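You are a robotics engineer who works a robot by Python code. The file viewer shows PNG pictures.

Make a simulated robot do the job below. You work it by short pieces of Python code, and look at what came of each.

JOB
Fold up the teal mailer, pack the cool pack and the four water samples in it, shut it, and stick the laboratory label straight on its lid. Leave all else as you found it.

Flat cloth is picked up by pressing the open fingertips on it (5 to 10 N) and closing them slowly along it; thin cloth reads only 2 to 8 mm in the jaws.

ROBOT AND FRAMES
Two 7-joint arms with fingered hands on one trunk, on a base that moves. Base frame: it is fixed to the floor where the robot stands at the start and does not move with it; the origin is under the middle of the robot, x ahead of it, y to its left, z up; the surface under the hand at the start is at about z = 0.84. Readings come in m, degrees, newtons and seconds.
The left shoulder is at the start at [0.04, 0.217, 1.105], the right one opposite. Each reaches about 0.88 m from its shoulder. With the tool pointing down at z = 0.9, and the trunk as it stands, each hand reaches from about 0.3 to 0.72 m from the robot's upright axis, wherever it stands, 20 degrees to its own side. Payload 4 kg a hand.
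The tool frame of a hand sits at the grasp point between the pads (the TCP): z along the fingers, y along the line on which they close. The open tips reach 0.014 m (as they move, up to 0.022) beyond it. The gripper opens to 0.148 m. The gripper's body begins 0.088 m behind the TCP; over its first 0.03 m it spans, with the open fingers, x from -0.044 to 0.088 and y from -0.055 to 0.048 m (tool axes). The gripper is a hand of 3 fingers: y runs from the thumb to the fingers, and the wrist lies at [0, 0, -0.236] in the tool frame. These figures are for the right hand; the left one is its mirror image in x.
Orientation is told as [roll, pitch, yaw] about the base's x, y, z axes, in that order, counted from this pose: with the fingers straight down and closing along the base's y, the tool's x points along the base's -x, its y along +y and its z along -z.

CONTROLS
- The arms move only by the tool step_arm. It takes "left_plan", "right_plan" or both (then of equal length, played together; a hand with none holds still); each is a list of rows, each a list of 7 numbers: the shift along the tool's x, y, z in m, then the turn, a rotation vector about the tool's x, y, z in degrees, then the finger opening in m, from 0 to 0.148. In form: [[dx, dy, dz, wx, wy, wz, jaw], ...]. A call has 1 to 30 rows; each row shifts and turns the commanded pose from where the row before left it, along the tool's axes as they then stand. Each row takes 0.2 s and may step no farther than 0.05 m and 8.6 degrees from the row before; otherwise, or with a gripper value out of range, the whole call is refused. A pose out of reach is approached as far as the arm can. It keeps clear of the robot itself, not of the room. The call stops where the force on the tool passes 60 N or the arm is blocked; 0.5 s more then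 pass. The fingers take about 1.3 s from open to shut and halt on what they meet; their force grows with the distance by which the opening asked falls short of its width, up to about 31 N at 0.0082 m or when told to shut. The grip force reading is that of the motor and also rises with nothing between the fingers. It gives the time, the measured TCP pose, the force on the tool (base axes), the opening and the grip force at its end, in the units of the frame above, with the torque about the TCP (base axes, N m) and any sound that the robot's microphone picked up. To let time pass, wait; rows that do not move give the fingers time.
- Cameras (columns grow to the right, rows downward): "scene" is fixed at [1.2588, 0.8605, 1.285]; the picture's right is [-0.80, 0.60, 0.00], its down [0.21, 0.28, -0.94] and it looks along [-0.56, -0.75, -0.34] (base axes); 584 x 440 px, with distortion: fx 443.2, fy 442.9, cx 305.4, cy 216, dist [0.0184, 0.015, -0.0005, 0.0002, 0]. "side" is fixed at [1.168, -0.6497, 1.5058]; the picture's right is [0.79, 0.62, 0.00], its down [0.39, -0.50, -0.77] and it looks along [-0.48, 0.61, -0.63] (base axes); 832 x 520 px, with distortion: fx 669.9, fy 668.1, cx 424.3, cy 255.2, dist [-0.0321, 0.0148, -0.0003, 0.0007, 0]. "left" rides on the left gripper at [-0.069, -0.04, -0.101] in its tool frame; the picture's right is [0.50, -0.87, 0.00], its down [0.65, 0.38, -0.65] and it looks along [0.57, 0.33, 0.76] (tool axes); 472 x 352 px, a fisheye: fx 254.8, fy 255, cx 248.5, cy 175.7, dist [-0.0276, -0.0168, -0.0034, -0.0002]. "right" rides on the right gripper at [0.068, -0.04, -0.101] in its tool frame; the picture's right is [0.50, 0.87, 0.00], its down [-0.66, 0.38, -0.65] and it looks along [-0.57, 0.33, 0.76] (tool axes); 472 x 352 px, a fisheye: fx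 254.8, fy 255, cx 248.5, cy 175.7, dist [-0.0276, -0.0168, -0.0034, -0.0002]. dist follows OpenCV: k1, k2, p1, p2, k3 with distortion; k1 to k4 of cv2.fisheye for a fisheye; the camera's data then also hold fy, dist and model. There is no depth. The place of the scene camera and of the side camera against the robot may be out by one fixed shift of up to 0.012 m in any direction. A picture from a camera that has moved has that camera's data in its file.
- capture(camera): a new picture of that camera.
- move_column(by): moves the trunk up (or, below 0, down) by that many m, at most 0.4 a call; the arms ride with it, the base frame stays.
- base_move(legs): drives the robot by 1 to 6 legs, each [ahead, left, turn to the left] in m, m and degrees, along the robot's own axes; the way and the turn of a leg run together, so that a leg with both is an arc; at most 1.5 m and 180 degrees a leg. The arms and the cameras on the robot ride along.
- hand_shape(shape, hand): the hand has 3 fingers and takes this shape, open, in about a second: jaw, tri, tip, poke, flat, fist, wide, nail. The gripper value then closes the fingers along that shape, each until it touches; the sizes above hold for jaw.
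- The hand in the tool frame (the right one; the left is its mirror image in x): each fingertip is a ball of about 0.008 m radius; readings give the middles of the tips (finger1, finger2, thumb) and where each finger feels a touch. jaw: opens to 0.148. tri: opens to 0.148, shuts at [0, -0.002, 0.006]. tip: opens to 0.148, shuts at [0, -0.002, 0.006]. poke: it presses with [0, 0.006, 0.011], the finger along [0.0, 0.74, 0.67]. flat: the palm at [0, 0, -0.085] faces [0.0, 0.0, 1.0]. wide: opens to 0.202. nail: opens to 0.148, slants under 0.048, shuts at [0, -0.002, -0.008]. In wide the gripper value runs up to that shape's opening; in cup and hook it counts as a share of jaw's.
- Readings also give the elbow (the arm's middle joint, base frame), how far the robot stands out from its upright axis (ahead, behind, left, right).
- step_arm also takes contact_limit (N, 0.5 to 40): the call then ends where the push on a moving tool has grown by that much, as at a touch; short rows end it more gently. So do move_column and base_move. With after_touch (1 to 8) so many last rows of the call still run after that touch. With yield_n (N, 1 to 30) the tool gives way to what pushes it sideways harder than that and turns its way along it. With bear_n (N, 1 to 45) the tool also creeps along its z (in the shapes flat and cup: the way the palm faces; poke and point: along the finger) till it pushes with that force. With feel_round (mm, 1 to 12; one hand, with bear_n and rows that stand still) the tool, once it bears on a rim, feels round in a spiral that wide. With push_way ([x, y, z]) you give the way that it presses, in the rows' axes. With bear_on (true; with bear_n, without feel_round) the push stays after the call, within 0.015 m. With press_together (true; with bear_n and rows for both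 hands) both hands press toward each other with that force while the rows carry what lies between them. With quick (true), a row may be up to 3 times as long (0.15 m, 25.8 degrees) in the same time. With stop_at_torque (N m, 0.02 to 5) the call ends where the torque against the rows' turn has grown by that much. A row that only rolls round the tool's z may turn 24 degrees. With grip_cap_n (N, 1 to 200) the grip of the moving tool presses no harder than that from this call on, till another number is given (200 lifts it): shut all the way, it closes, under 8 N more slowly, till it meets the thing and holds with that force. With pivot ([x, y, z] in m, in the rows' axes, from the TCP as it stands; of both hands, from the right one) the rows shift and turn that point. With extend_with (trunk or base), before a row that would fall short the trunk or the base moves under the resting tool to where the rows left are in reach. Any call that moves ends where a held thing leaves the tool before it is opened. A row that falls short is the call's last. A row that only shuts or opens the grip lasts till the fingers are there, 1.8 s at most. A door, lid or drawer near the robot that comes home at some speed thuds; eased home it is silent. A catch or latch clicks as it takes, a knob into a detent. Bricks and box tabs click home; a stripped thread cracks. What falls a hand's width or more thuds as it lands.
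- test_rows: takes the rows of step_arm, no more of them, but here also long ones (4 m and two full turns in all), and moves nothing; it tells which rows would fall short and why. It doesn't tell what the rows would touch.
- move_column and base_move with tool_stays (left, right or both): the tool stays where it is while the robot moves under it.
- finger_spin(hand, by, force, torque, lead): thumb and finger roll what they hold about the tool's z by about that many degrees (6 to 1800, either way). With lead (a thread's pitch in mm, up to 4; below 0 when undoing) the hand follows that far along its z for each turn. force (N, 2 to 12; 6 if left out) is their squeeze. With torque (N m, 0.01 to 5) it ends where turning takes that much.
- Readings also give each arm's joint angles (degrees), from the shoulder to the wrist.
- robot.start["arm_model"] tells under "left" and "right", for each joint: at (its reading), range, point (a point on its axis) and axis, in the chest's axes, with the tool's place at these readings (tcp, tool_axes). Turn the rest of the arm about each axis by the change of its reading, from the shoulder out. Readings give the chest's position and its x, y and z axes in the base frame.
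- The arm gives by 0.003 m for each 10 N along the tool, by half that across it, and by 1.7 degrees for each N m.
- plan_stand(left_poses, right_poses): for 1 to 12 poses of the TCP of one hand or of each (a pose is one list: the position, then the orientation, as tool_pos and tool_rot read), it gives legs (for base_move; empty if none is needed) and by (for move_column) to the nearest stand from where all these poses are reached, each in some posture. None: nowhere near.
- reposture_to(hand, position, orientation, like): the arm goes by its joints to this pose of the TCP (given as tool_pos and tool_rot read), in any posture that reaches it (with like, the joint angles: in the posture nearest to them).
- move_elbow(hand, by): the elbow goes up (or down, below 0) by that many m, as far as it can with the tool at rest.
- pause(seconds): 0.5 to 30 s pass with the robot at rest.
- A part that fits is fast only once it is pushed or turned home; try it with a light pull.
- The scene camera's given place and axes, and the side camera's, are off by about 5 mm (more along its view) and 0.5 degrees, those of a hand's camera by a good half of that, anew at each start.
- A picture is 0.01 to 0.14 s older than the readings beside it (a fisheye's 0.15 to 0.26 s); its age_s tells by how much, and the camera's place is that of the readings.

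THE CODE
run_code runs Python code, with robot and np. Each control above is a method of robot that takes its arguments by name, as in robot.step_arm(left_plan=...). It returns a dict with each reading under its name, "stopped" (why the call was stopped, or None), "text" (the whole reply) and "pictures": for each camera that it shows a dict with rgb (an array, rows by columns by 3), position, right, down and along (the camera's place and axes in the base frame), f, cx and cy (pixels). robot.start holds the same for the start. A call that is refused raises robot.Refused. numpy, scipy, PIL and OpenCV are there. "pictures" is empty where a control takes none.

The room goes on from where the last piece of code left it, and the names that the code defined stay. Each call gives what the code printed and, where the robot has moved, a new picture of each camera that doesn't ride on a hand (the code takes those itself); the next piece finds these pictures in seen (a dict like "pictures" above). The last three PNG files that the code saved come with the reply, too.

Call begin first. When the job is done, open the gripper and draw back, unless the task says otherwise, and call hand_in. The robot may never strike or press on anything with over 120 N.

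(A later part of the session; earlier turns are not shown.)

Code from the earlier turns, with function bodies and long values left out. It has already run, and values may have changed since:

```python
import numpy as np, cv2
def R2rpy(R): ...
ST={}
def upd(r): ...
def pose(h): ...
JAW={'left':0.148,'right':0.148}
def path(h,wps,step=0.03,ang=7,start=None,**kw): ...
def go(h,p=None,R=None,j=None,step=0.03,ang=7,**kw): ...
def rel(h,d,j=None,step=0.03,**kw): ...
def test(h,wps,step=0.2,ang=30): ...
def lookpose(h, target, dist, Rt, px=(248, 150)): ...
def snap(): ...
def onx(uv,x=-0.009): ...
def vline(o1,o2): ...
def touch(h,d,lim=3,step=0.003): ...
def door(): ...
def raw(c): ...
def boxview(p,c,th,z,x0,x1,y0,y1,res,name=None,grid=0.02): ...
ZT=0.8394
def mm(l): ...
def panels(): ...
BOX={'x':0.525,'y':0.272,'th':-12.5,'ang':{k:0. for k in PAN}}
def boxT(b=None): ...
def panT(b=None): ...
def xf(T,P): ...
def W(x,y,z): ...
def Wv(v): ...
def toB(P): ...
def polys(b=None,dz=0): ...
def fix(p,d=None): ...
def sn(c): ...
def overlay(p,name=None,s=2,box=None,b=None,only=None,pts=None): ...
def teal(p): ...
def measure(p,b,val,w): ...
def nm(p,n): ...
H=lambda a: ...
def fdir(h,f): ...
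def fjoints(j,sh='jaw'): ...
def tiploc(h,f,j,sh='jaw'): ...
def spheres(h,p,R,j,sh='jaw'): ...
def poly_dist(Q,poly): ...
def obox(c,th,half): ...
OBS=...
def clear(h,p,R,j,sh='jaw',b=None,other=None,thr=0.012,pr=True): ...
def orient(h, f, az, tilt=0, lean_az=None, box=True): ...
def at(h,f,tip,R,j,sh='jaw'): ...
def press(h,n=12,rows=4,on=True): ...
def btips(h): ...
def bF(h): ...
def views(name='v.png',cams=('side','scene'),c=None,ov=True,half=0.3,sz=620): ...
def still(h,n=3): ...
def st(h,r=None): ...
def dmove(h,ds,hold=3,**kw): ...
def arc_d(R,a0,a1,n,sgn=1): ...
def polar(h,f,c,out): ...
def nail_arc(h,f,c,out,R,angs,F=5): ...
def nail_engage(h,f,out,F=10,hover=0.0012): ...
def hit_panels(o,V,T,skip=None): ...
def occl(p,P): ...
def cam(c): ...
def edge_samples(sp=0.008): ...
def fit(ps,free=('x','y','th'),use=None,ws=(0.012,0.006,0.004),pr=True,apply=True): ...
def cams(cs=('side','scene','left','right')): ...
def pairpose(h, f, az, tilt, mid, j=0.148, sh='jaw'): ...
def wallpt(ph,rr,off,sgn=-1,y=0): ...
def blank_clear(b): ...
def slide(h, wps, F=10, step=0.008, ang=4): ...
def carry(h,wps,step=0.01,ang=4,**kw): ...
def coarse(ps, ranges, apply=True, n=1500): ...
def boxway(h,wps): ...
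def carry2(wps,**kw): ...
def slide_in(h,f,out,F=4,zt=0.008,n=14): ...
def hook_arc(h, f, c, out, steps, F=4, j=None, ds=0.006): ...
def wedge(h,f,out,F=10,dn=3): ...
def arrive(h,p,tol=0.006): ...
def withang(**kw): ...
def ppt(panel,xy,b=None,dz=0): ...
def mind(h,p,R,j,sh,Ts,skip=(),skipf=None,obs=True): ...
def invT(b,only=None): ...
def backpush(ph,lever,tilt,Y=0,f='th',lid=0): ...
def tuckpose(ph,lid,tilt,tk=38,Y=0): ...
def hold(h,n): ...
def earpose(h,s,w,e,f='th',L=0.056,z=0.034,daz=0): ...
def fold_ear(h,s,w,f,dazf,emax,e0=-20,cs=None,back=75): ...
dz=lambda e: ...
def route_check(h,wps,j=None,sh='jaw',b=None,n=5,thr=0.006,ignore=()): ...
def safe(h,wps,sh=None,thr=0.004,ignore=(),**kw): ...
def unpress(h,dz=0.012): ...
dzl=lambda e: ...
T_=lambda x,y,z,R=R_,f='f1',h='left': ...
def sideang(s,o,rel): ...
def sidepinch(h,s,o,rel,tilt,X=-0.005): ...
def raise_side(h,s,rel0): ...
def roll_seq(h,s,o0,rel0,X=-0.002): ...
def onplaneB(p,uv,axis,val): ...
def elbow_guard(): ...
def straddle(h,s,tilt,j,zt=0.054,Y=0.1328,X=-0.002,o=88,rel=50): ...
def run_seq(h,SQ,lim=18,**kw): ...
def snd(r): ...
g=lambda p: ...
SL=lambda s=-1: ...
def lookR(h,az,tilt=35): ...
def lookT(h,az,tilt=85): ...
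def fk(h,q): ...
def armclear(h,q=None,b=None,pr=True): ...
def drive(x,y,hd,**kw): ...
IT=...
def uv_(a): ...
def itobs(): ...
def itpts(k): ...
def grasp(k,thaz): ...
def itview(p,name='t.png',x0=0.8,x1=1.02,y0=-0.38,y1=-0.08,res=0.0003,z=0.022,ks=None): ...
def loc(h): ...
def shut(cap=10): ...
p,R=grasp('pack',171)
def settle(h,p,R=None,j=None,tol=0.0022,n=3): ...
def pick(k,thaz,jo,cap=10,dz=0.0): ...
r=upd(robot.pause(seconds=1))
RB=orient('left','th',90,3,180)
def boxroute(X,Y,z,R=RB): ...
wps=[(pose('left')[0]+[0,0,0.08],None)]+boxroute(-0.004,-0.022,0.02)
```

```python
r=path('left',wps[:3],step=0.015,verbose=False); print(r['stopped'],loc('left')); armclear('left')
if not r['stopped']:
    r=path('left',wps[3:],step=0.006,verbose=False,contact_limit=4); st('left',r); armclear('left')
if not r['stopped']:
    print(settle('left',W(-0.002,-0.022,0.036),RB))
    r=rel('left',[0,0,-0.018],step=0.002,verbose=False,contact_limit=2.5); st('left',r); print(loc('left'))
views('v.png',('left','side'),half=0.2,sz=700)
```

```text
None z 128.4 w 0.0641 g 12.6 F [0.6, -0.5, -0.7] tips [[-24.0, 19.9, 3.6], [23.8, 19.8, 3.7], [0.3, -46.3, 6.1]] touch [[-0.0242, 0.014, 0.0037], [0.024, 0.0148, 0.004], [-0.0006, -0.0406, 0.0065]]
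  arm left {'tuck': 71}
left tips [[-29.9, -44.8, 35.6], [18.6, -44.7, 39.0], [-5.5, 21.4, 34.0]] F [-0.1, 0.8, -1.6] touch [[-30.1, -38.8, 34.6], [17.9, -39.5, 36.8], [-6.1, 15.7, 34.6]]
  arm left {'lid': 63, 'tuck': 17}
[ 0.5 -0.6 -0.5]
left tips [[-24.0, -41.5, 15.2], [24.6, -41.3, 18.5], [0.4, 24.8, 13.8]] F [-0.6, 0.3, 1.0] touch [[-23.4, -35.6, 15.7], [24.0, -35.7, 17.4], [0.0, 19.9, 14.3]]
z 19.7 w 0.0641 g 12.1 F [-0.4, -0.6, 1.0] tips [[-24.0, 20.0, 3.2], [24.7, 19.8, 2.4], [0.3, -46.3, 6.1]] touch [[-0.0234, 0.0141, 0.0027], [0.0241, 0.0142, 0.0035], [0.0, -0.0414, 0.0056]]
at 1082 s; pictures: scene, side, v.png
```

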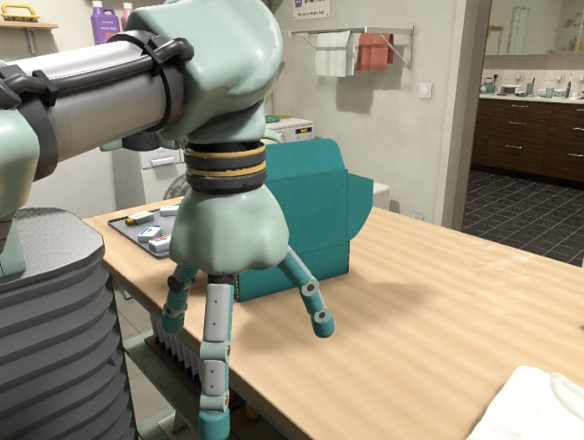

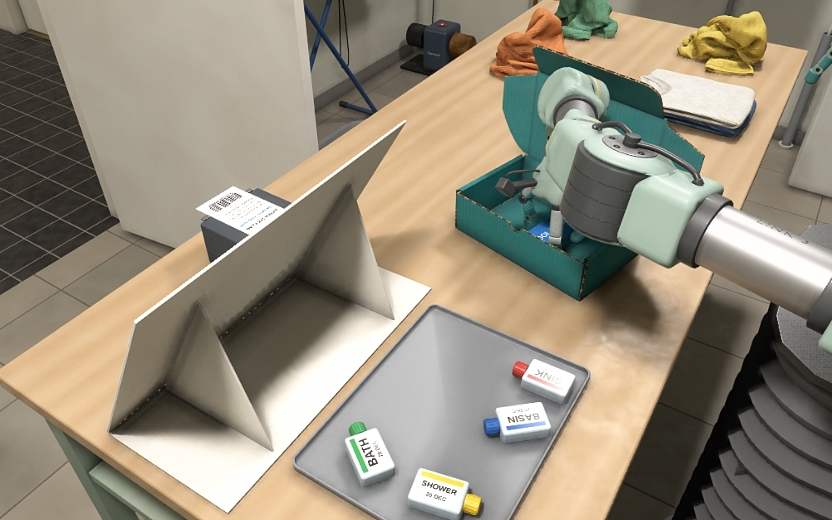

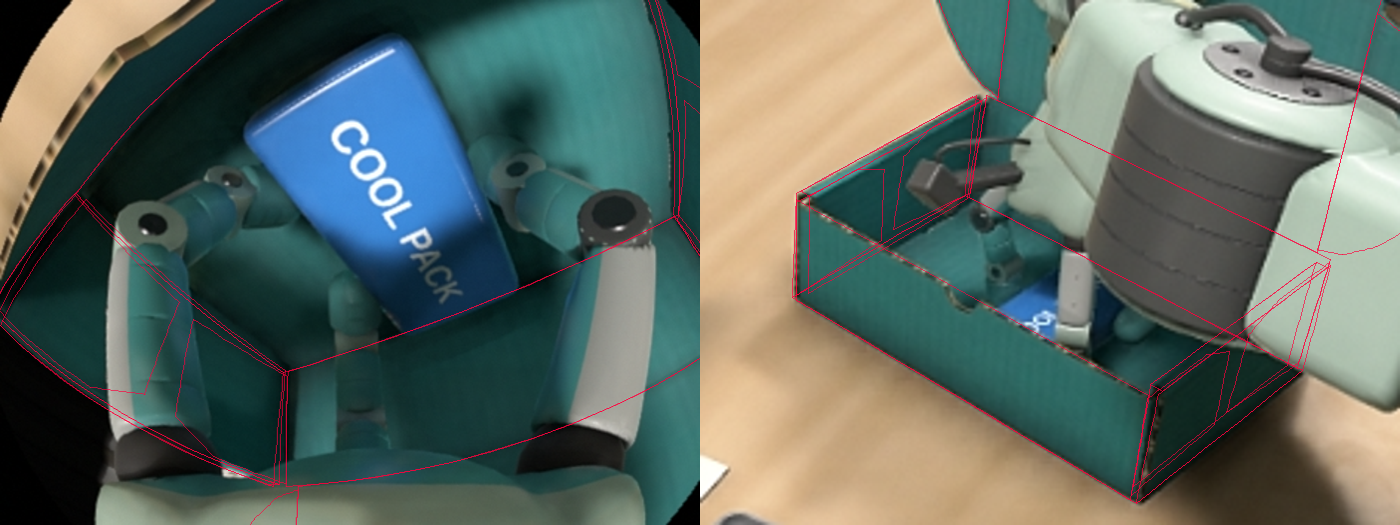

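```python
def release(j,X=-0.002,Y=None):
    r=upd(robot.step_arm(left_plan=[[0,0,0,0,0,0,j]])); JAW['left']=j; print('open',loc('left'),r.get('heard'))
    b=toB(pose('left')[0])[0]
    r=path('left',[(W(b[0],b[1],b[2]+0.025),None),(W(-0.008,b[1],0.10),None),(W(-0.03,b[1],0.125),None),(W(-0.13,b[1],0.15),None)],step=0.012,verbose=False); print(r['stopped'],r.get('heard'))
release(0.082)
r=go('left',W(-0.12,-0.01,0.16),orient('left','f2',0),0.148,verbose=False); still('left',2); PB=cam('left'); fit([PB],('x','y','th')); overlay(PB,'a.png',2)
p,R=grasp('bath',239.7)
safe('left',[(p+[0,0,0.12],R,0.12),(p+[0,0,0.05],R,0.12)]); still('left',2); PL=cam('left'); itview(PL,x0=0.78,x1=1.02,y0=-0.42,y1=-0.24,ks=['bath','shower'],z=0.024);
```

```text
open z 21.0 w 0.0821 g 0.0 F [0.2, 2.2, 4.1] tips [[-42.5, 24.0, 5.7], [41.4, 25.2, 5.7], [-0.3, -50.5, 7.1]] touch [[-0.0461, 0.02, 0.0148], None, None] None
None None
fit {'x': (0.8021, 0.0002), 'y': (0.1422, 0.0001), 'th': (82.7, 0.1)} n [177] med 0.37
  route
at 1095 s; pictures: scene, side, a.png, t.png
```

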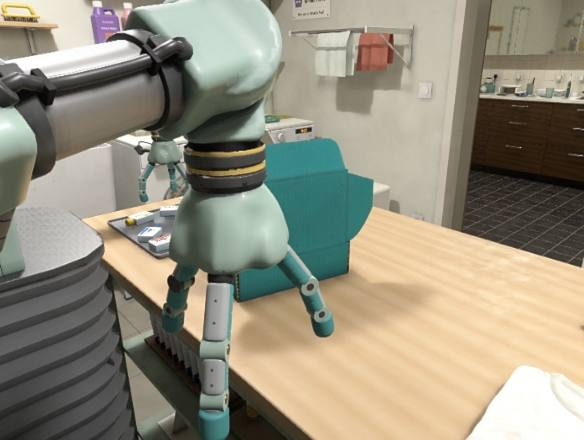

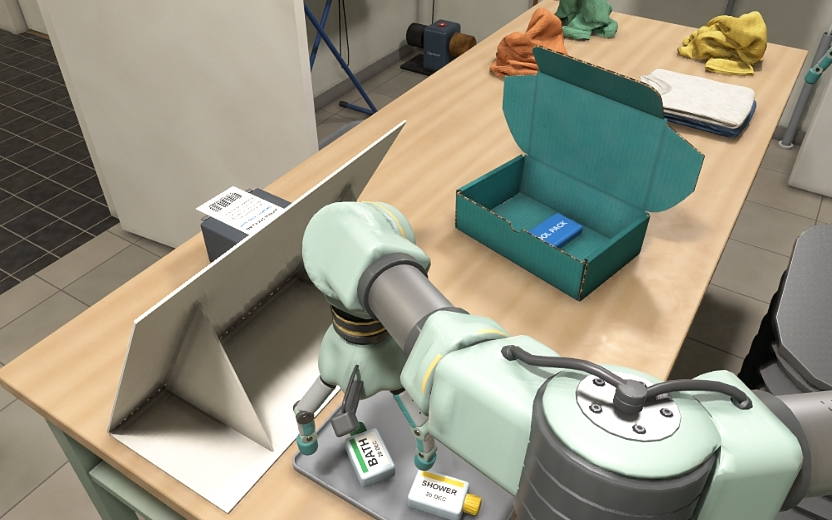

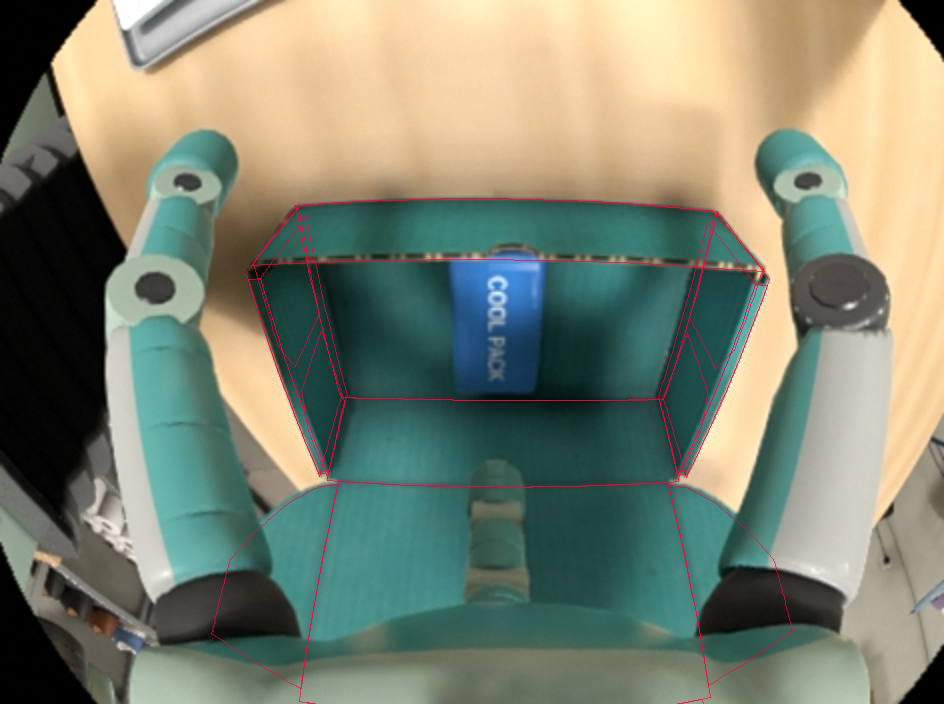

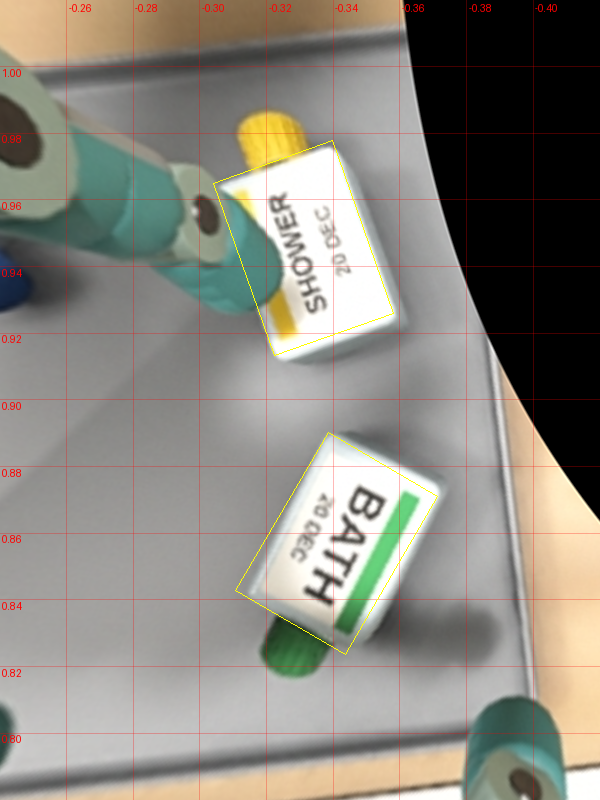

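```python
IT['bath']['c']=[0.859,-0.3435]; IT['shower']['c']=[0.9445,-0.3315]; itobs()
p,R=grasp('shower',289.5)
safe('left',[(pose('left')[0]+[0,0,0.02],None,0.12),(p+[0,0,0.05],R,0.11)]); settle('left',p+[0,0,0.05],R); still('left',2); PL=cam('left'); itview(PL,x0=0.8,x1=1.03,y0=-0.41,y1=-0.15,z=0.024); print(ST['left_joint angles'])
```

```text
route 
[100.9, 60.7, -102.2, 104.4, -118.3, 104.1, 113.1]
at 1098 s; pictures: scene, side, t.png
```

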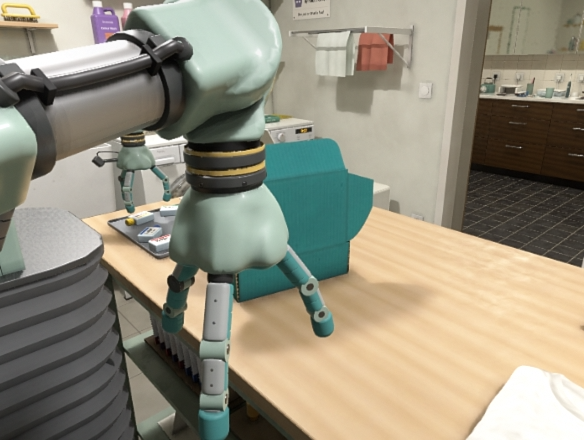

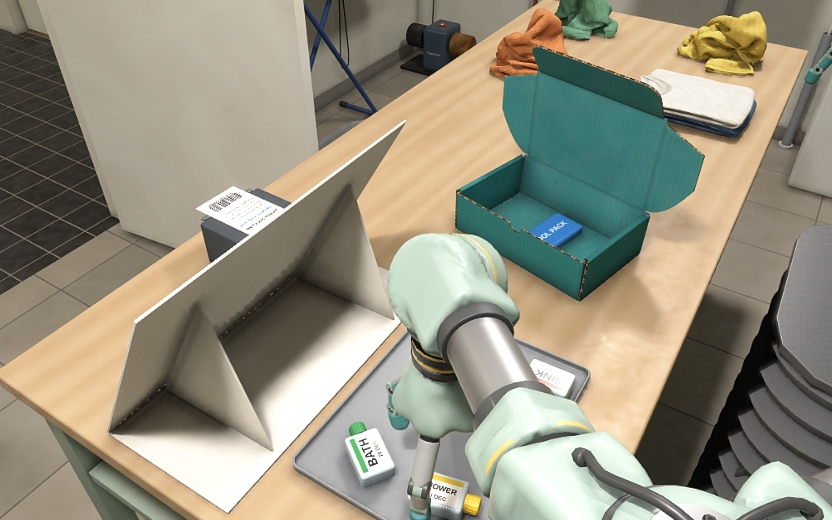

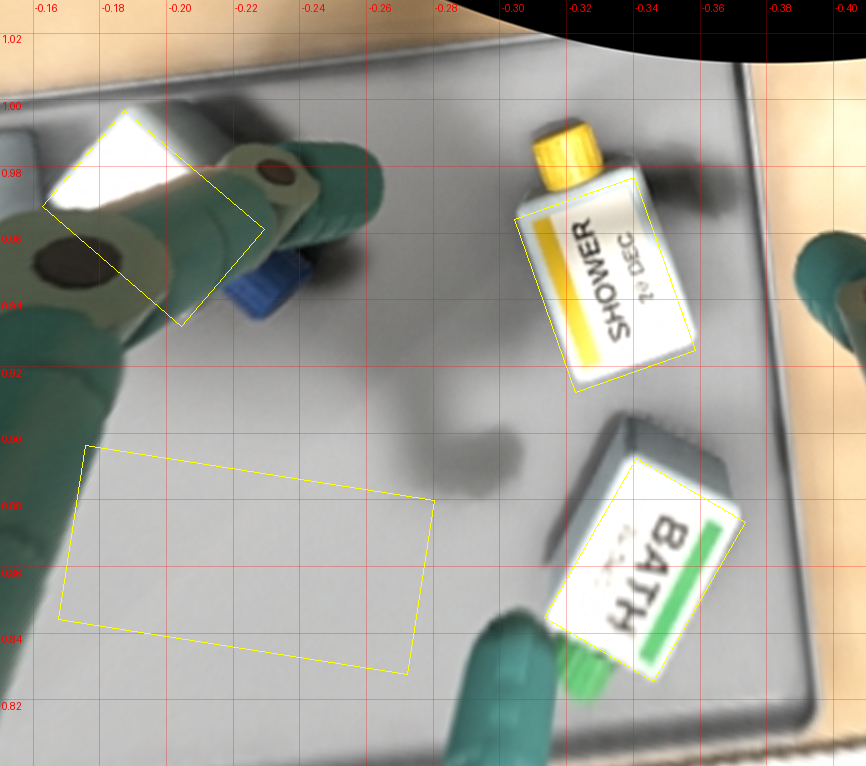

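```python
IT['shower']['c']=[0.9452,-0.3315]; IT.pop('pack',None)
pick('shower',289.5,0.074,dz=0.001)
shut(9)
r=rel('left',[0,0,0.025],step=0.006,verbose=False); r=upd(robot.pause(seconds=0.8)); print(loc('left'),r.get('left_mean force'))
views('v.png',('left','scene'),c=pose('left')[0],half=0.15,ov=False,sz=700)
```

```text
clear table:7(f1d) shower:8(f2d)
err [0.5 0.8 0.2]
down None z 21.8 w 0.0729 g 0.1 F [-0.4, -0.2, -0.5] tips [[-39.4, 21.7, 6.1], [39.0, 21.2, 6.0], [-0.4, -45.3, 5.8]] touch [[-0.0461, 0.02, 0.0148], None, None] [0.  0.2 1.3]
shut z 21.7 w 0.0486 g 8.3 F [-0.5, 0.5, 0.0] tips [[-22.1, 15.0, 5.1], [24.9, 17.3, 5.4], [0.0, -35.1, 6.2]] touch [[-0.021, 0.0085, 0.0056], [0.0207, 0.013, 0.005], [-0.0015, -0.0292, 0.0058]]
z 47.1 w 0.0440 g 9.2 F [-0.5, 0.0, -0.7] tips [[-28.2, 14.7, 5.7], [20.4, 12.7, 3.8], [-0.2, -29.2, 5.1]] touch [[-0.0265, 0.0099, 0.0058], [0.0143, 0.0104, 0.0037], [-0.0018, -0.0235, 0.0055]] [-0.15, 0.16, -0.67]
at 1105 s; pictures: scene, side, v.png
```

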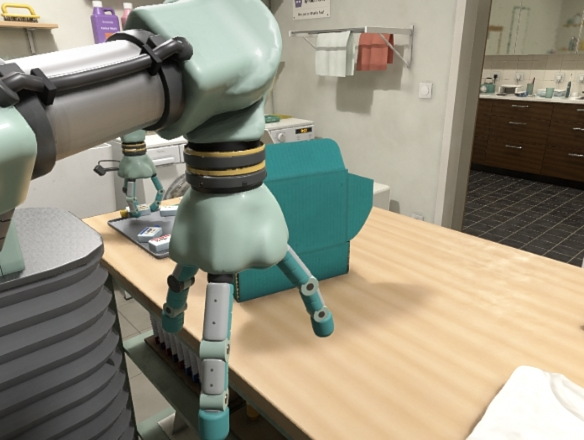

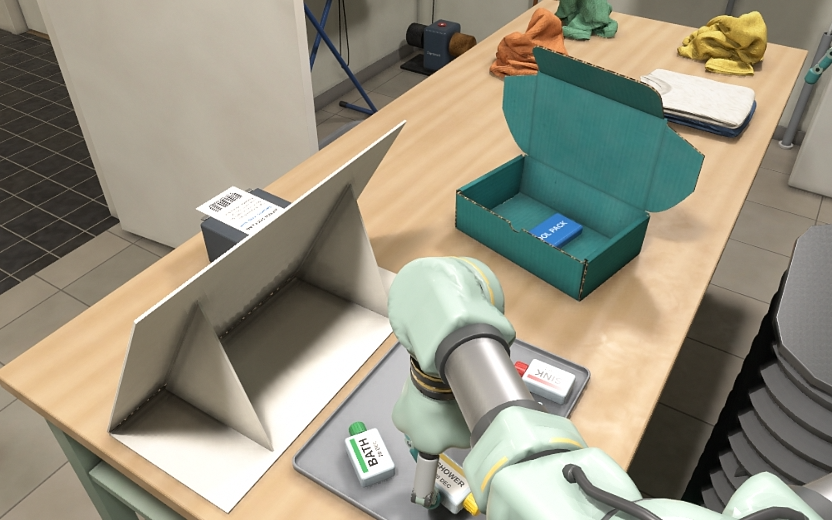

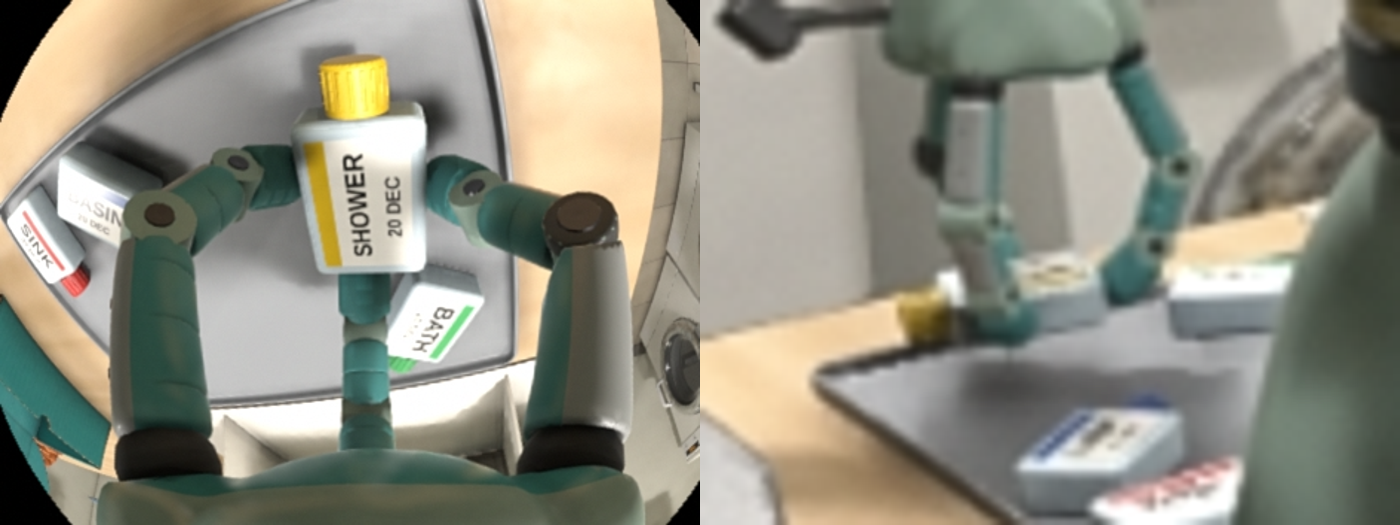

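```python
IT.pop('shower'); OBS.pop('shower'); OBS.pop('showerC')
OBS['pack']=obox(W(0,-0.009,0.0115),BOX['th'],[0.053,0.0265,0.0085])
R2=orient('left','f2',0,3,180); print(R2rpy(R2))
for Y in (0.05,0.055,0.06): print(Y,end=''); clear('left',W(0.0,Y,0.024),R2,0.056)
wps=[(pose('left')[0]+[0,0,0.08],None)]+boxroute(0.0,0.055,0.024,R2)
for w in wps[1:]: clear('left',w[0],w[1],0.044)
test('left',wps); print(loc('left'))
```

```text
[  1.5011   2.5978 -67.3097]
0.05  clear base:5(thd) tuck:10(wrist) feL:4(thp) sideL:8(thp) spL:4(thp) inL:1(thp) table:8(thd) pack:-7(f1d)
0.055  clear base:5(thd) tuck:10(wrist) feL:-1(thp) sideL:3(thp) spL:-0(thp) inL:-4(thp) table:8(thd) pack:-4(f1d)
0.06  clear base:5(thd) tuck:10(wrist) feL:-6(thp) sideL:-2(thp) spL:-5(thp) inL:-9(thp) table:8(thd) pack:0(f1d)
  clear easel:0(cam)
  clear 
  clear 
  clear tuck:7(wrist) feL:7(thp) sideL:8(thp) spL:2(thp) inL:2(thp) pack:12(f1d)
left test: left hand would fall short: row 5, 6, 7 (row 5: joint 2 at its end (1 is at the shoulder); short by 0.039 m and 0.0 degrees; no clear posture reaches the last pose from here; it does with the base 0.1 m ahead and 0.0 to the left; it does with the tool turned by [6.0, 14.0, 1.0] degrees about the base axes; with extend_with the robot looks for a place from which the rows are in reach)
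left fingertips at the last pose, as now bent (base frame): [[0.774, 0.131, 0.878], [0.754, 0.174, 0.882], [0.724, 0.14, 0.879]]
z 47.1 w 0.0440 g 9.2 F [-0.5, 0.0, -0.7] tips [[-28.2, 14.7, 5.7], [20.4, 12.7, 3.8], [-0.2, -29.2, 5.1]] touch [[-0.0265, 0.0099, 0.0058], [0.0143, 0.0104, 0.0037], [-0.0018, -0.0235, 0.0055]]
at 1105 s; pictures: scene, side
```

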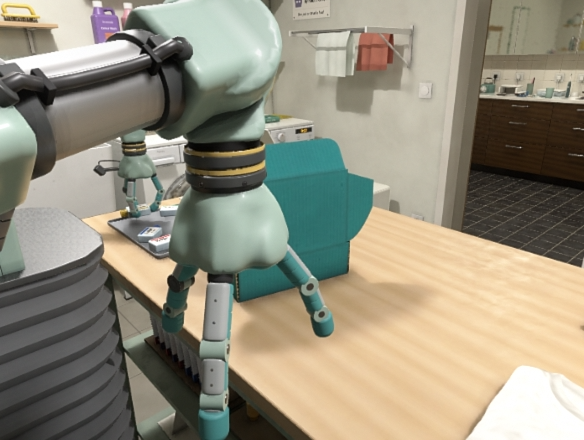

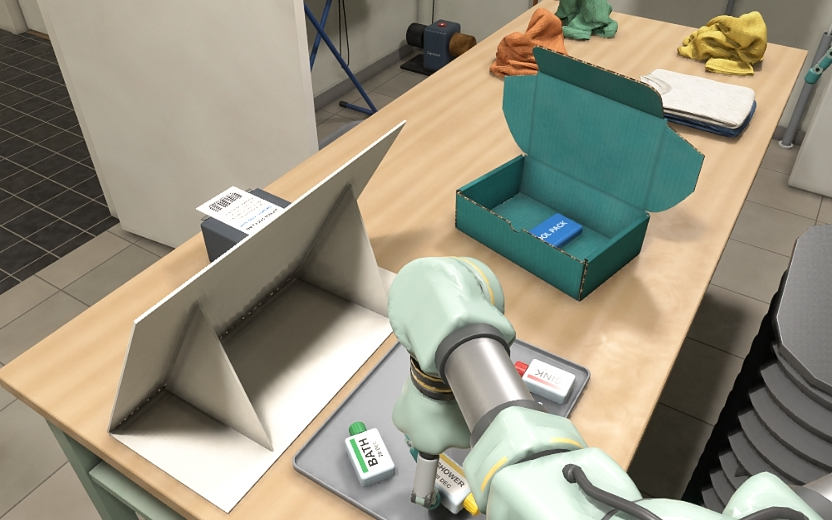

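```python
r=rel('left',[0,0.02,0.085],step=0.015,verbose=False); print(loc('left'))
r=drive(1.342,0.165,187); print(ST['left_tool_pos'],ST['left_tool_rot'],loc('left'))
def boxroute(X,Y,z,R=RB):
    return [(W(-0.17,-0.05,0.135),R),(W(-0.04,Y,0.13),R),(W(-0.012,Y,0.10),R),(W(X,Y,z+0.02),R)]
wps=boxroute(0.0,0.048,0.028,R2)
route_check('left',[(w[0],w[1],0.044) for w in wps],thr=0.002); test('left',wps);
```

```text
z 132.6 w 0.0435 g 9.2 F [-0.2, -0.6, -0.5] tips [[-28.2, 14.7, 5.7], [20.4, 12.7, 3.8], [-0.2, -29.2, 5.1]] touch [[-0.026, 0.0103, 0.0061], [0.0148, 0.0109, 0.0044], [-0.0026, -0.0229, 0.0049]]
drive [ 0.011 -0.08   0.1  ] -> [1.3442, 0.1621, -173.0] None None
[0.9222, -0.2259, 0.97] [0.1, 0.1, 19.4] z 130.6 w 0.0441 g 9.2 F [-0.1, -0.1, 0.1] tips [[-28.2, 14.7, 5.7], [20.4, 12.7, 3.8], [-0.4, -29.3, 5.1]] touch [[-0.0246, 0.01, 0.005], [0.0147, 0.01, 0.0034], [-0.0021, -0.0244, 0.0055]]
  route back:23(f2p) lid:17(f2p) tuck:7(wrist) feL:15(thp) sideL:16(thp) spL:10(thp) inL:10(thp) pack:13(f1d)
left test: every row is in reach
left fingertips at the last pose, as now bent (base frame): [[0.78, 0.129, 0.881], [0.76, 0.173, 0.886], [0.729, 0.138, 0.883]]
at 1108 s; pictures: scene, side
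```

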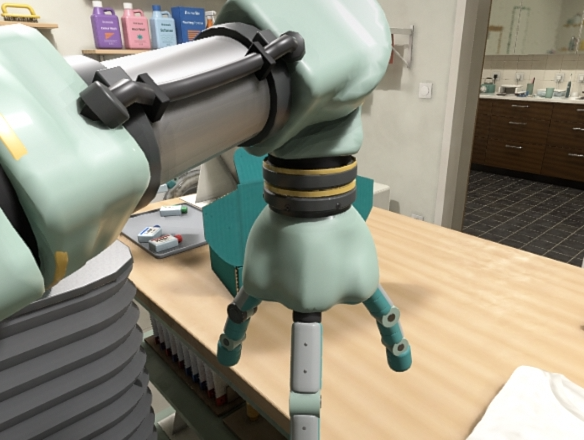

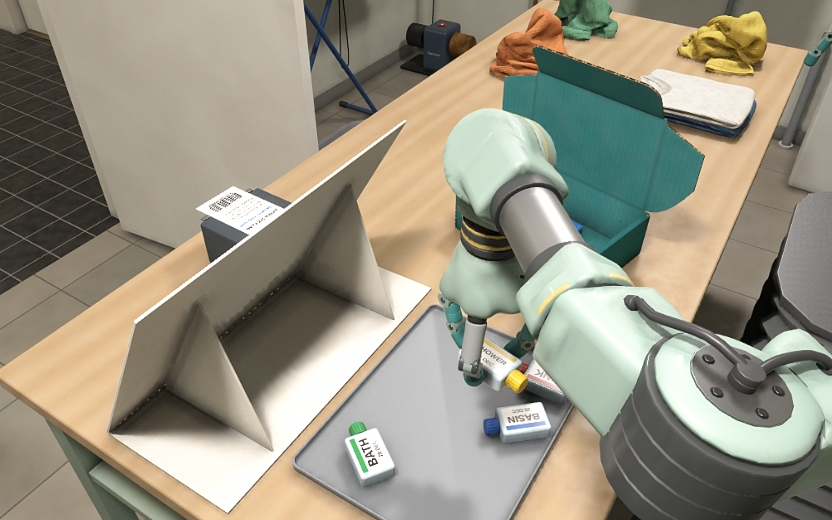

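```python
def put(X,Y,z,R,wps=None):
    wps=wps or boxroute(X,Y,z,R)
    r=path('left',wps[:2],step=0.018,ang=6,verbose=False); print(r['stopped'],loc('left')); armclear('left')
    if r['stopped']: return r
    r=path('left',wps[2:],step=0.006,verbose=False,contact_limit=4); st('left',r); armclear('left')
    if r['stopped']: return r
    print(settle('left',W(X,Y,z+0.02),R))
    r=rel('left',[0,0,-0.028],step=0.002,verbose=False,contact_limit=2.0); st('left',r); print(loc('left')); return r
put(0.0,0.049,0.028,R2)
views('v.png',('left','side'),half=0.2,sz=700)
```

```text
None z 130.2 w 0.0453 g 8.4 F [-0.5, 0.4, 0.2] tips [[-27.2, 14.3, 5.4], [20.4, 12.7, 3.8], [-0.4, -29.3, 5.1]] touch [[-0.0244, 0.0107, 0.0046], [0.0152, 0.0106, 0.0038], [-0.0019, -0.0237, 0.0053]]
  arm left {'tuck': 77}
left tips [[-16.6, 23.8, 43.8], [24.0, 48.7, 47.9], [-15.1, 75.0, 44.3]] F [-0.3, -0.1, -0.8] touch [[-16.7, 29.7, 43.7], [18.2, 48.2, 48.2], [-14.2, 69.3, 45.0]]
  arm left {'lid': 62, 'tuck': 11}
[ 1.1 -0.1  0. ]
STOP: stopped in row 9 (left hand): the force on the tool changed by as much as was asked; the commanded pose now li
left tips [[-16.8, 22.6, 28.7], [24.7, 48.4, 30.9], [-13.6, 74.2, 27.6]] F [-0.2, 0.4, 0.3] touch [[-15.7, 28.0, 27.0], [17.9, 46.5, 31.8], [-13.1, 70.0, 27.9]]
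z 34.2 w 0.0443 g 9.5 F [-0.4, -0.2, 0.3] tips [[-28.3, 14.0, 4.7], [20.6, 12.5, 4.4], [0.2, -29.1, 5.9]] touch [[-0.0247, 0.0098, 0.0065], [0.0138, 0.0107, 0.0032], [-0.0014, -0.0252, 0.0056]]
at 1122 s; pictures: scene, side, v.png
```

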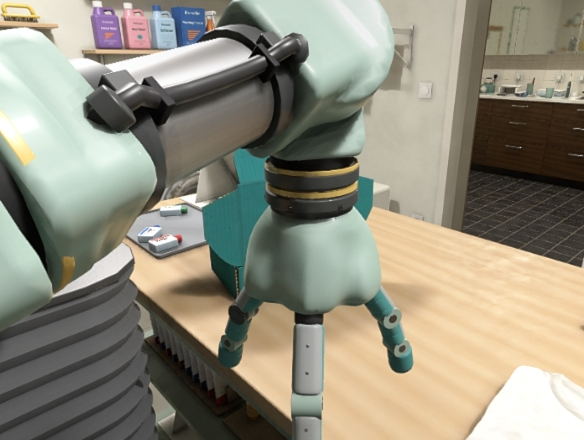

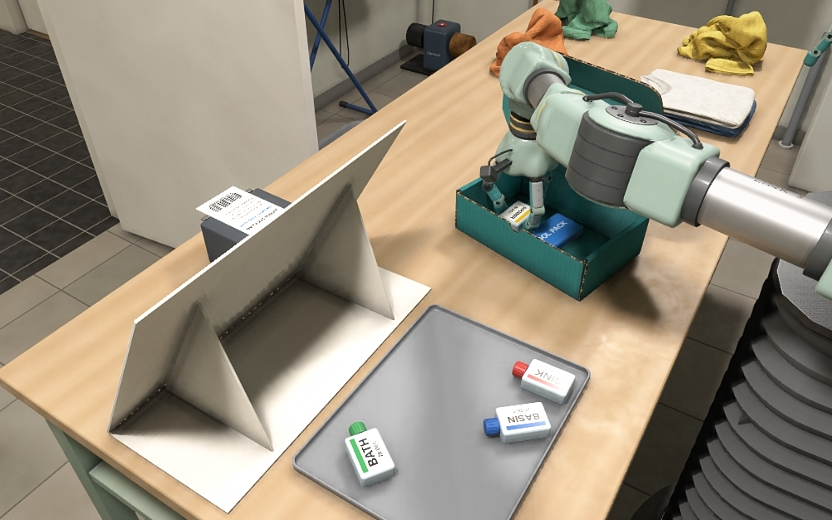

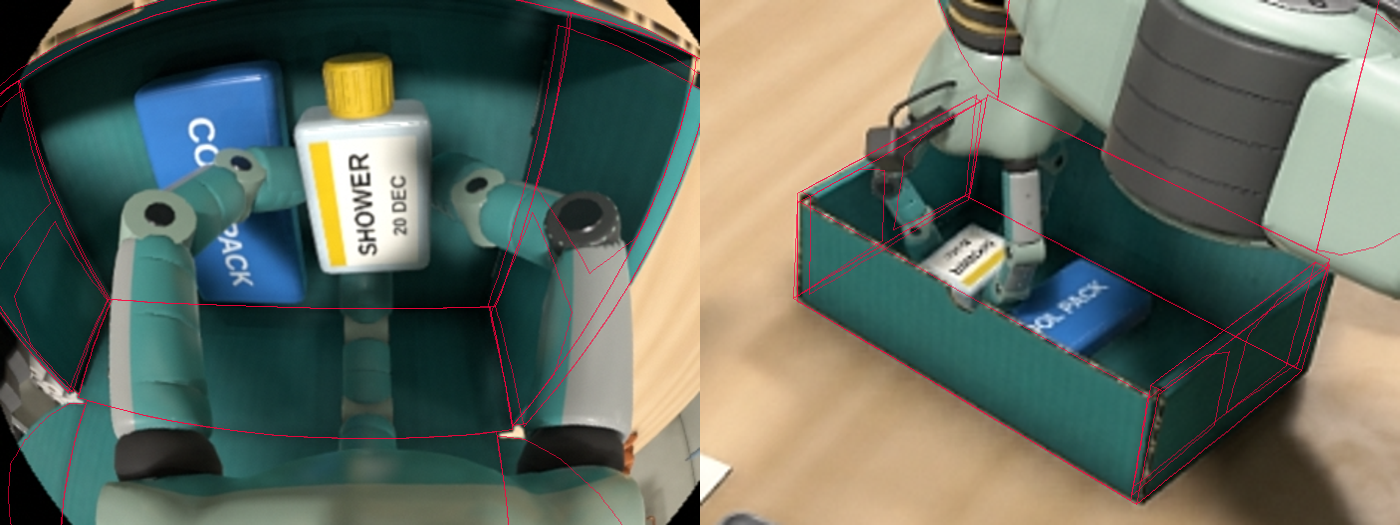

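```python
r=rel('left',Wv([0,0.005,0]),step=0.002,verbose=False,contact_limit=2.5)
r=rel('left',[0,0,-0.012],step=0.002,verbose=False,contact_limit=2.5); st('left',r); print(loc('left'))
release(0.052)
r=go('left',W(-0.10,-0.01,0.17),orient('left','f2',0),0.148,verbose=False); still('left',2); PB=cam('left'); fit([PB],('x','y','th')); overlay(PB,'a.png',2)
p,R=grasp('bath',239.7)
safe('left',[(p+[0.01,0,0.12],R,0.12),(p+[0,0,0.05],R,0.11)]); settle('left',p+[0,0,0.05],R); still('left',2); PL=cam('left'); itview(PL,x0=0.78,x1=0.96,y0=-0.42,y1=-0.26,ks=['bath'],z=0.024);
```

```text
STOP: stopped in row 6 (left hand): the force on the tool changed by as much as was asked; the commanded pose now li
left tips [[-16.5, 29.1, 23.9], [23.2, 54.6, 27.4], [-15.6, 80.2, 23.8]] F [-0.1, 0.2, 0.0] touch [[-18.0, 34.5, 24.6], [16.9, 52.6, 27.0], [-15.0, 76.5, 23.2]]
z 29.7 w 0.0444 g 9.0 F [-0.2, -0.1, 0.0] tips [[-26.9, 14.1, 5.1], [20.3, 12.0, 3.4], [-0.6, -29.7, 5.2]] touch [[-0.0255, 0.0087, 0.0043], [0.0138, 0.0105, 0.0035], [-0.002, -0.0262, 0.0058]]
open z 29.4 w 0.0497 g 0.0 F [0.5, 1.2, 0.4] tips [[-30.0, 14.7, 4.8], [22.9, 13.9, 4.2], [-0.1, -33.1, 6.2]] touch [[-0.0357, 0.0221, 0.0069], None, [0.005, -0.0679, -0.0433]] None
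None None
fit {'x': (0.8003, 0.0002), 'y': (0.1416, 0.0001), 'th': (82.5, 0.1)} n [159] med 0.18
  route
at 1137 s; pictures: scene, side, a.png, t.png
```

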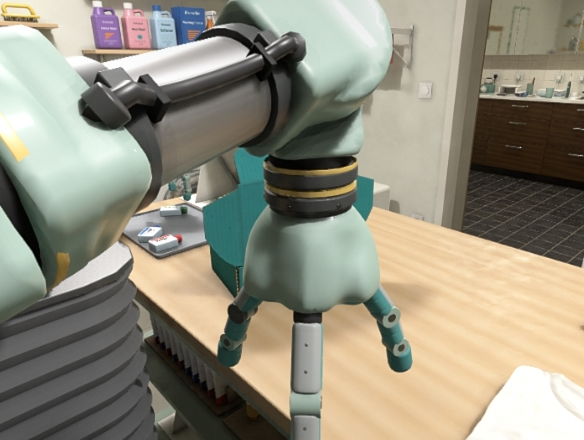

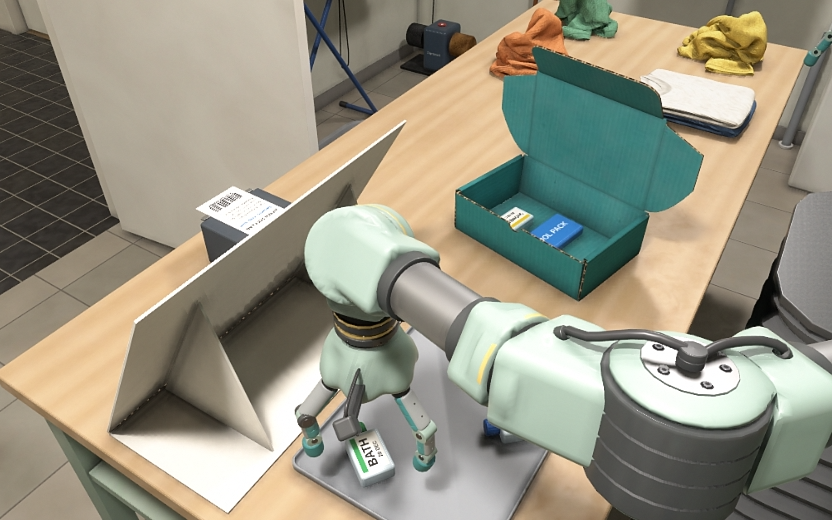

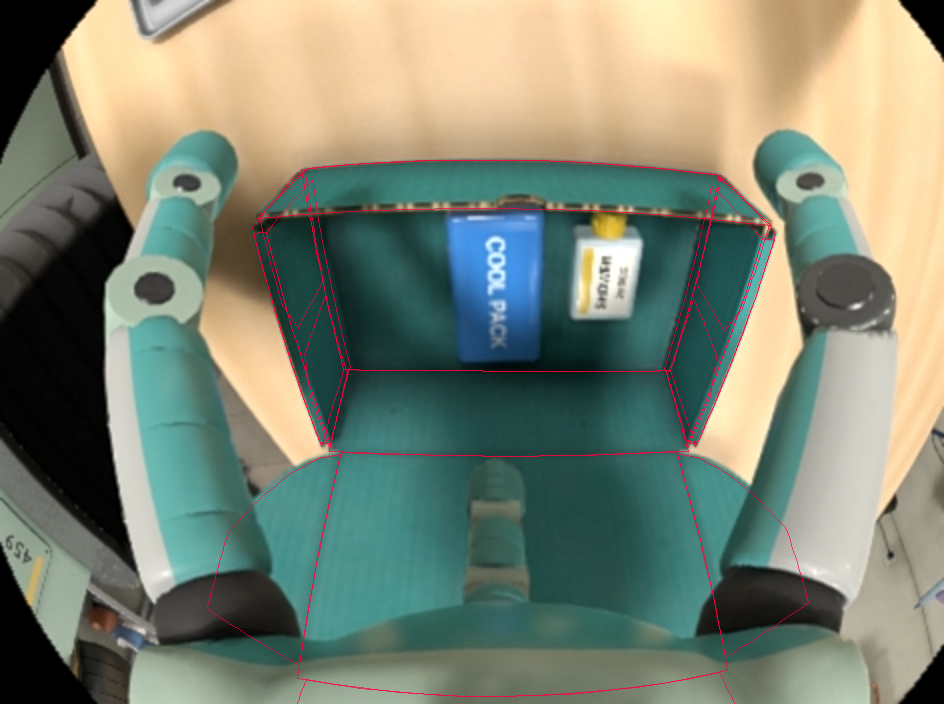

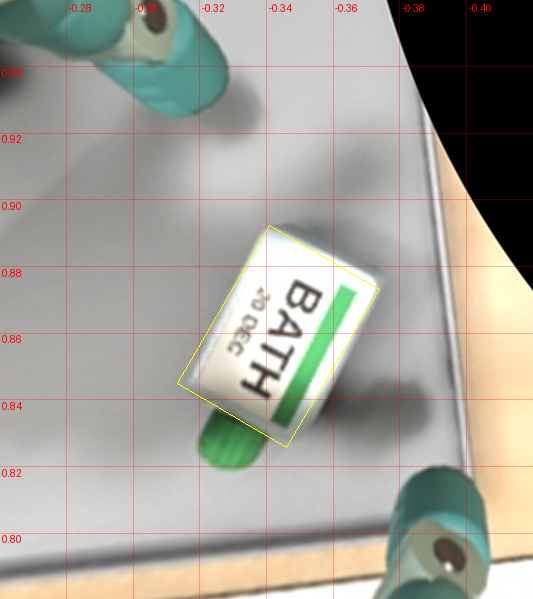

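```python
IT['bath']['c']=[0.859,-0.3445]; itobs()
OBS['showerB']=obox(W(-0.012,0.057,0.0135),BOX['th'],[0.027,0.019,0.0105])
def grasp(k,f2az=None):
    v=IT[k]; return np.array([*v['c'],v['z']+0.0175])-uv_(v['az'])*0.007, orient('left','f2',v['az']+180,box=False)
p,R=grasp('bath'); print(R2rpy(R)); 
safe('left',[(p+[0.01,0.0,0.07],[0,0,255],0.09),(p+[0,0,0.05],R,0.07)],ang=8)
pick('bath',None,0.066,dz=0.001)
shut(9)
r=rel('left',[0,0,0.025],step=0.006,verbose=False); r=upd(robot.pause(seconds=0.8)); print(loc('left'),r.get('left_mean force'))
views('v.png',('left','side'),c=pose('left')[0],half=0.15,ov=False,sz=700)
def leanR(ly,lx=3,az=0): 
    return orient('left','f2',az,np.hypot(ly,lx),np.degrees(np.arctan2(ly,-lx)))
for ly in (0,8,14,20):
  for Y in (-0.058,-0.064,-0.07):
    for z in np.arange(0.02,0.05,0.002):
        o=clear('left',W(0,Y,z),leanR(ly),0.05,pr=False)
        if min(o[k][0] for k in('inR','spR'))>0.002 and o['pack'][0]>0 and o['base'][0]>0.002: print(ly,Y,round(z,3),end=' | '); break
  print()
```

```text
[  0.       0.     179.7007]
  route 
  clear table:7(f1d) bath:8(thd)
err [-1.3 -0.5  0.1]
down None z 21.5 w 0.0659 g 0.1 F [0.1, -0.7, -0.1] tips [[-34.9, 19.8, 5.7], [35.0, 19.6, 5.9], [-0.7, -41.1, 6.6]] touch [[-0.0357, 0.0221, 0.0069], None, [0.005, -0.0679, -0.0433]] [-0.1  1.   1. ]
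shut z 21.3 w 0.0423 g 8.7 F [0.2, -0.3, 0.6] tips [[-26.2, 16.5, 5.9], [22.9, 13.5, 4.2], [0.0, -27.7, 5.7]] touch [[-0.0234, 0.0108, 0.0065], [0.0181, 0.0106, 0.0047], [-0.0031, -0.023, 0.0065]]
z 45.7 w 0.0416 g 8.6 F [0.3, -0.8, -0.9] tips [[-25.7, 16.5, 6.1], [22.2, 14.1, 5.1], [0.0, -27.7, 5.7]] touch [[-0.0253, 0.0106, 0.0054], [0.0175, 0.0108, 0.0062], [-0.0035, -0.0227, 0.0057]] [-0.04, -0.08, -0.59]

8 -0.058 0.04 | 
14 -0.058 0.044 | 14 -0.064 0.044 | 
20 -0.058 0.046 | 20 -0.064 0.046 | 20 -0.07 0.04 |
at 1149 s; pictures: scene, side, v.png
```

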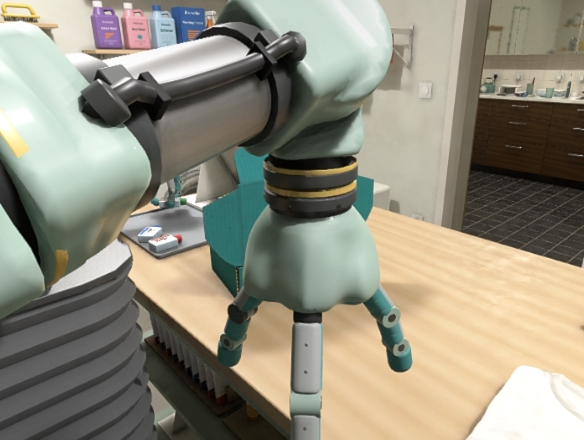

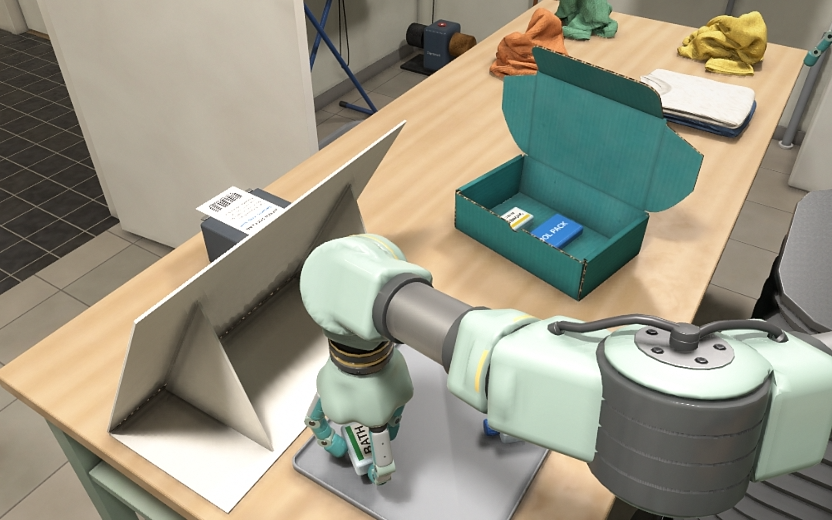

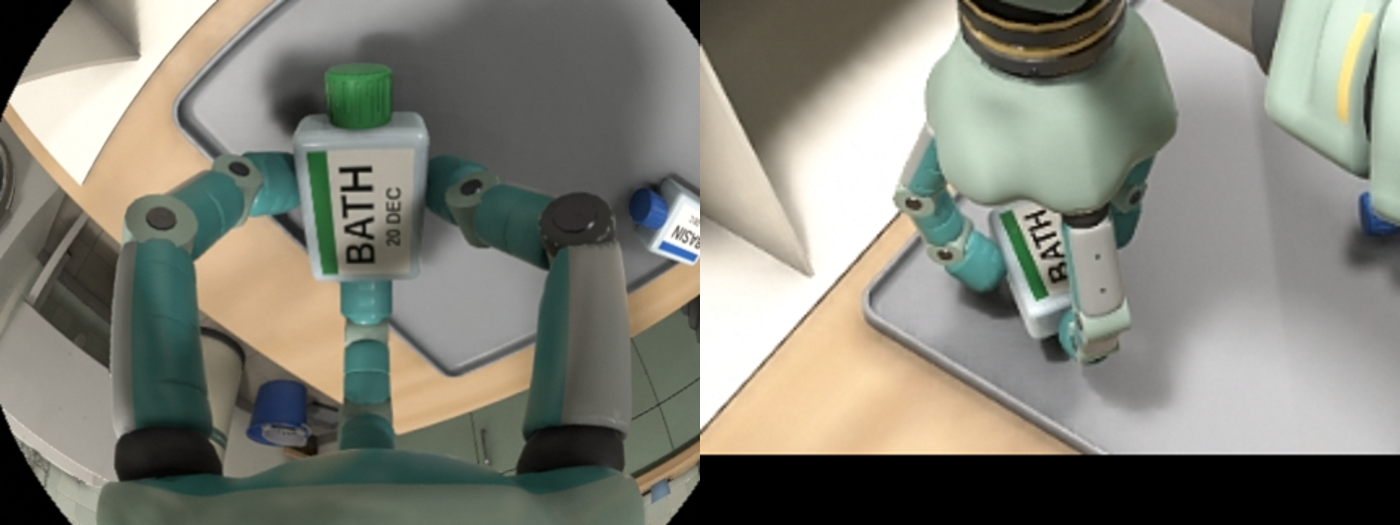

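```python
IT.pop('bath'); OBS.pop('bath'); OBS.pop('bathC')
R3=leanR(10)
p=pose('left')[0]
r=path('left',[(p+[0.01,0,0.07],None),(np.array([0.89,-0.2,ZT+0.135]),[0,0,250])],step=0.018,ang=6,verbose=False); print(r['stopped'],loc('left'))
wps=[(W(-0.17,-0.06,0.135),R3),(W(-0.04,-0.055,0.13),R3),(W(-0.012,-0.055,0.10),R3),(W(0,-0.061,0.056),R3)]
route_check('left',[(w[0],w[1],0.044) for w in wps],thr=-0.002); test('left',wps)
put(0.0,-0.061,0.036,R3,wps)
views('v.png',('left','side'),half=0.2,sz=700)
```

```text
None z 135.7 w 0.0418 g 8.8 F [0.2, 0.2, -0.3] tips [[-26.0, 16.0, 5.3], [23.5, 13.1, 5.7], [0.0, -27.7, 5.7]] touch [[-0.0221, 0.0112, 0.0039], [0.0171, 0.0104, 0.0062], [-0.0031, -0.0234, 0.0059]]
  route lid:17(f2p) tuck:7(wrist) feR:15(f1m) sideR:17(f1m) spR:10(f1m) inR:10(f1m) pack:16(thd)
left test: every row is in reach
left fingertips at the last pose, as now bent (base frame): [[0.886, 0.116, 0.896], [0.865, 0.161, 0.893], [0.836, 0.124, 0.886]]
None z 131.2 w 0.0418 g 9.5 F [0.2, -1.0, -0.6] tips [[-26.0, 16.0, 5.3], [23.5, 13.1, 5.7], [0.0, -27.7, 5.7]] touch [[-0.0238, 0.0114, 0.0046], [0.0173, 0.0102, 0.006], [-0.0018, -0.0229, 0.0066]]
  arm left {'tuck': 79}
left tips [[-14.0, -87.7, 54.6], [26.3, -60.9, 52.4], [-13.0, -37.7, 45.6]] F [0.1, 0.7, 0.3] touch [[-15.0, -82.2, 53.6], [20.6, -61.4, 52.5], [-14.2, -43.2, 46.5]]
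  arm left {'lid': 62, 'tuck': 9}
[ 0.6 -0.5  0. ]
STOP: stopped in row 10 (left hand): the force on the tool changed by as much as was asked; the commanded pose now l
left tips [[-14.7, -87.5, 39.6], [25.6, -60.7, 37.4], [-12.5, -37.3, 31.7]] F [0.3, -0.2, -1.1] touch [[-16.1, -82.5, 39.2], [20.5, -61.5, 37.4], [-13.5, -42.4, 31.4]]
z 41.0 w 0.0418 g 9.2 F [0.2, 0.3, -1.1] tips [[-26.0, 16.0, 5.3], [22.3, 12.7, 4.9], [1.0, -27.1, 4.6]] touch [[-0.0248, 0.011, 0.0048], [0.0175, 0.0108, 0.0048], [-0.0024, -0.0233, 0.0057]]
at 1163 s; pictures: scene, side, v.png
```

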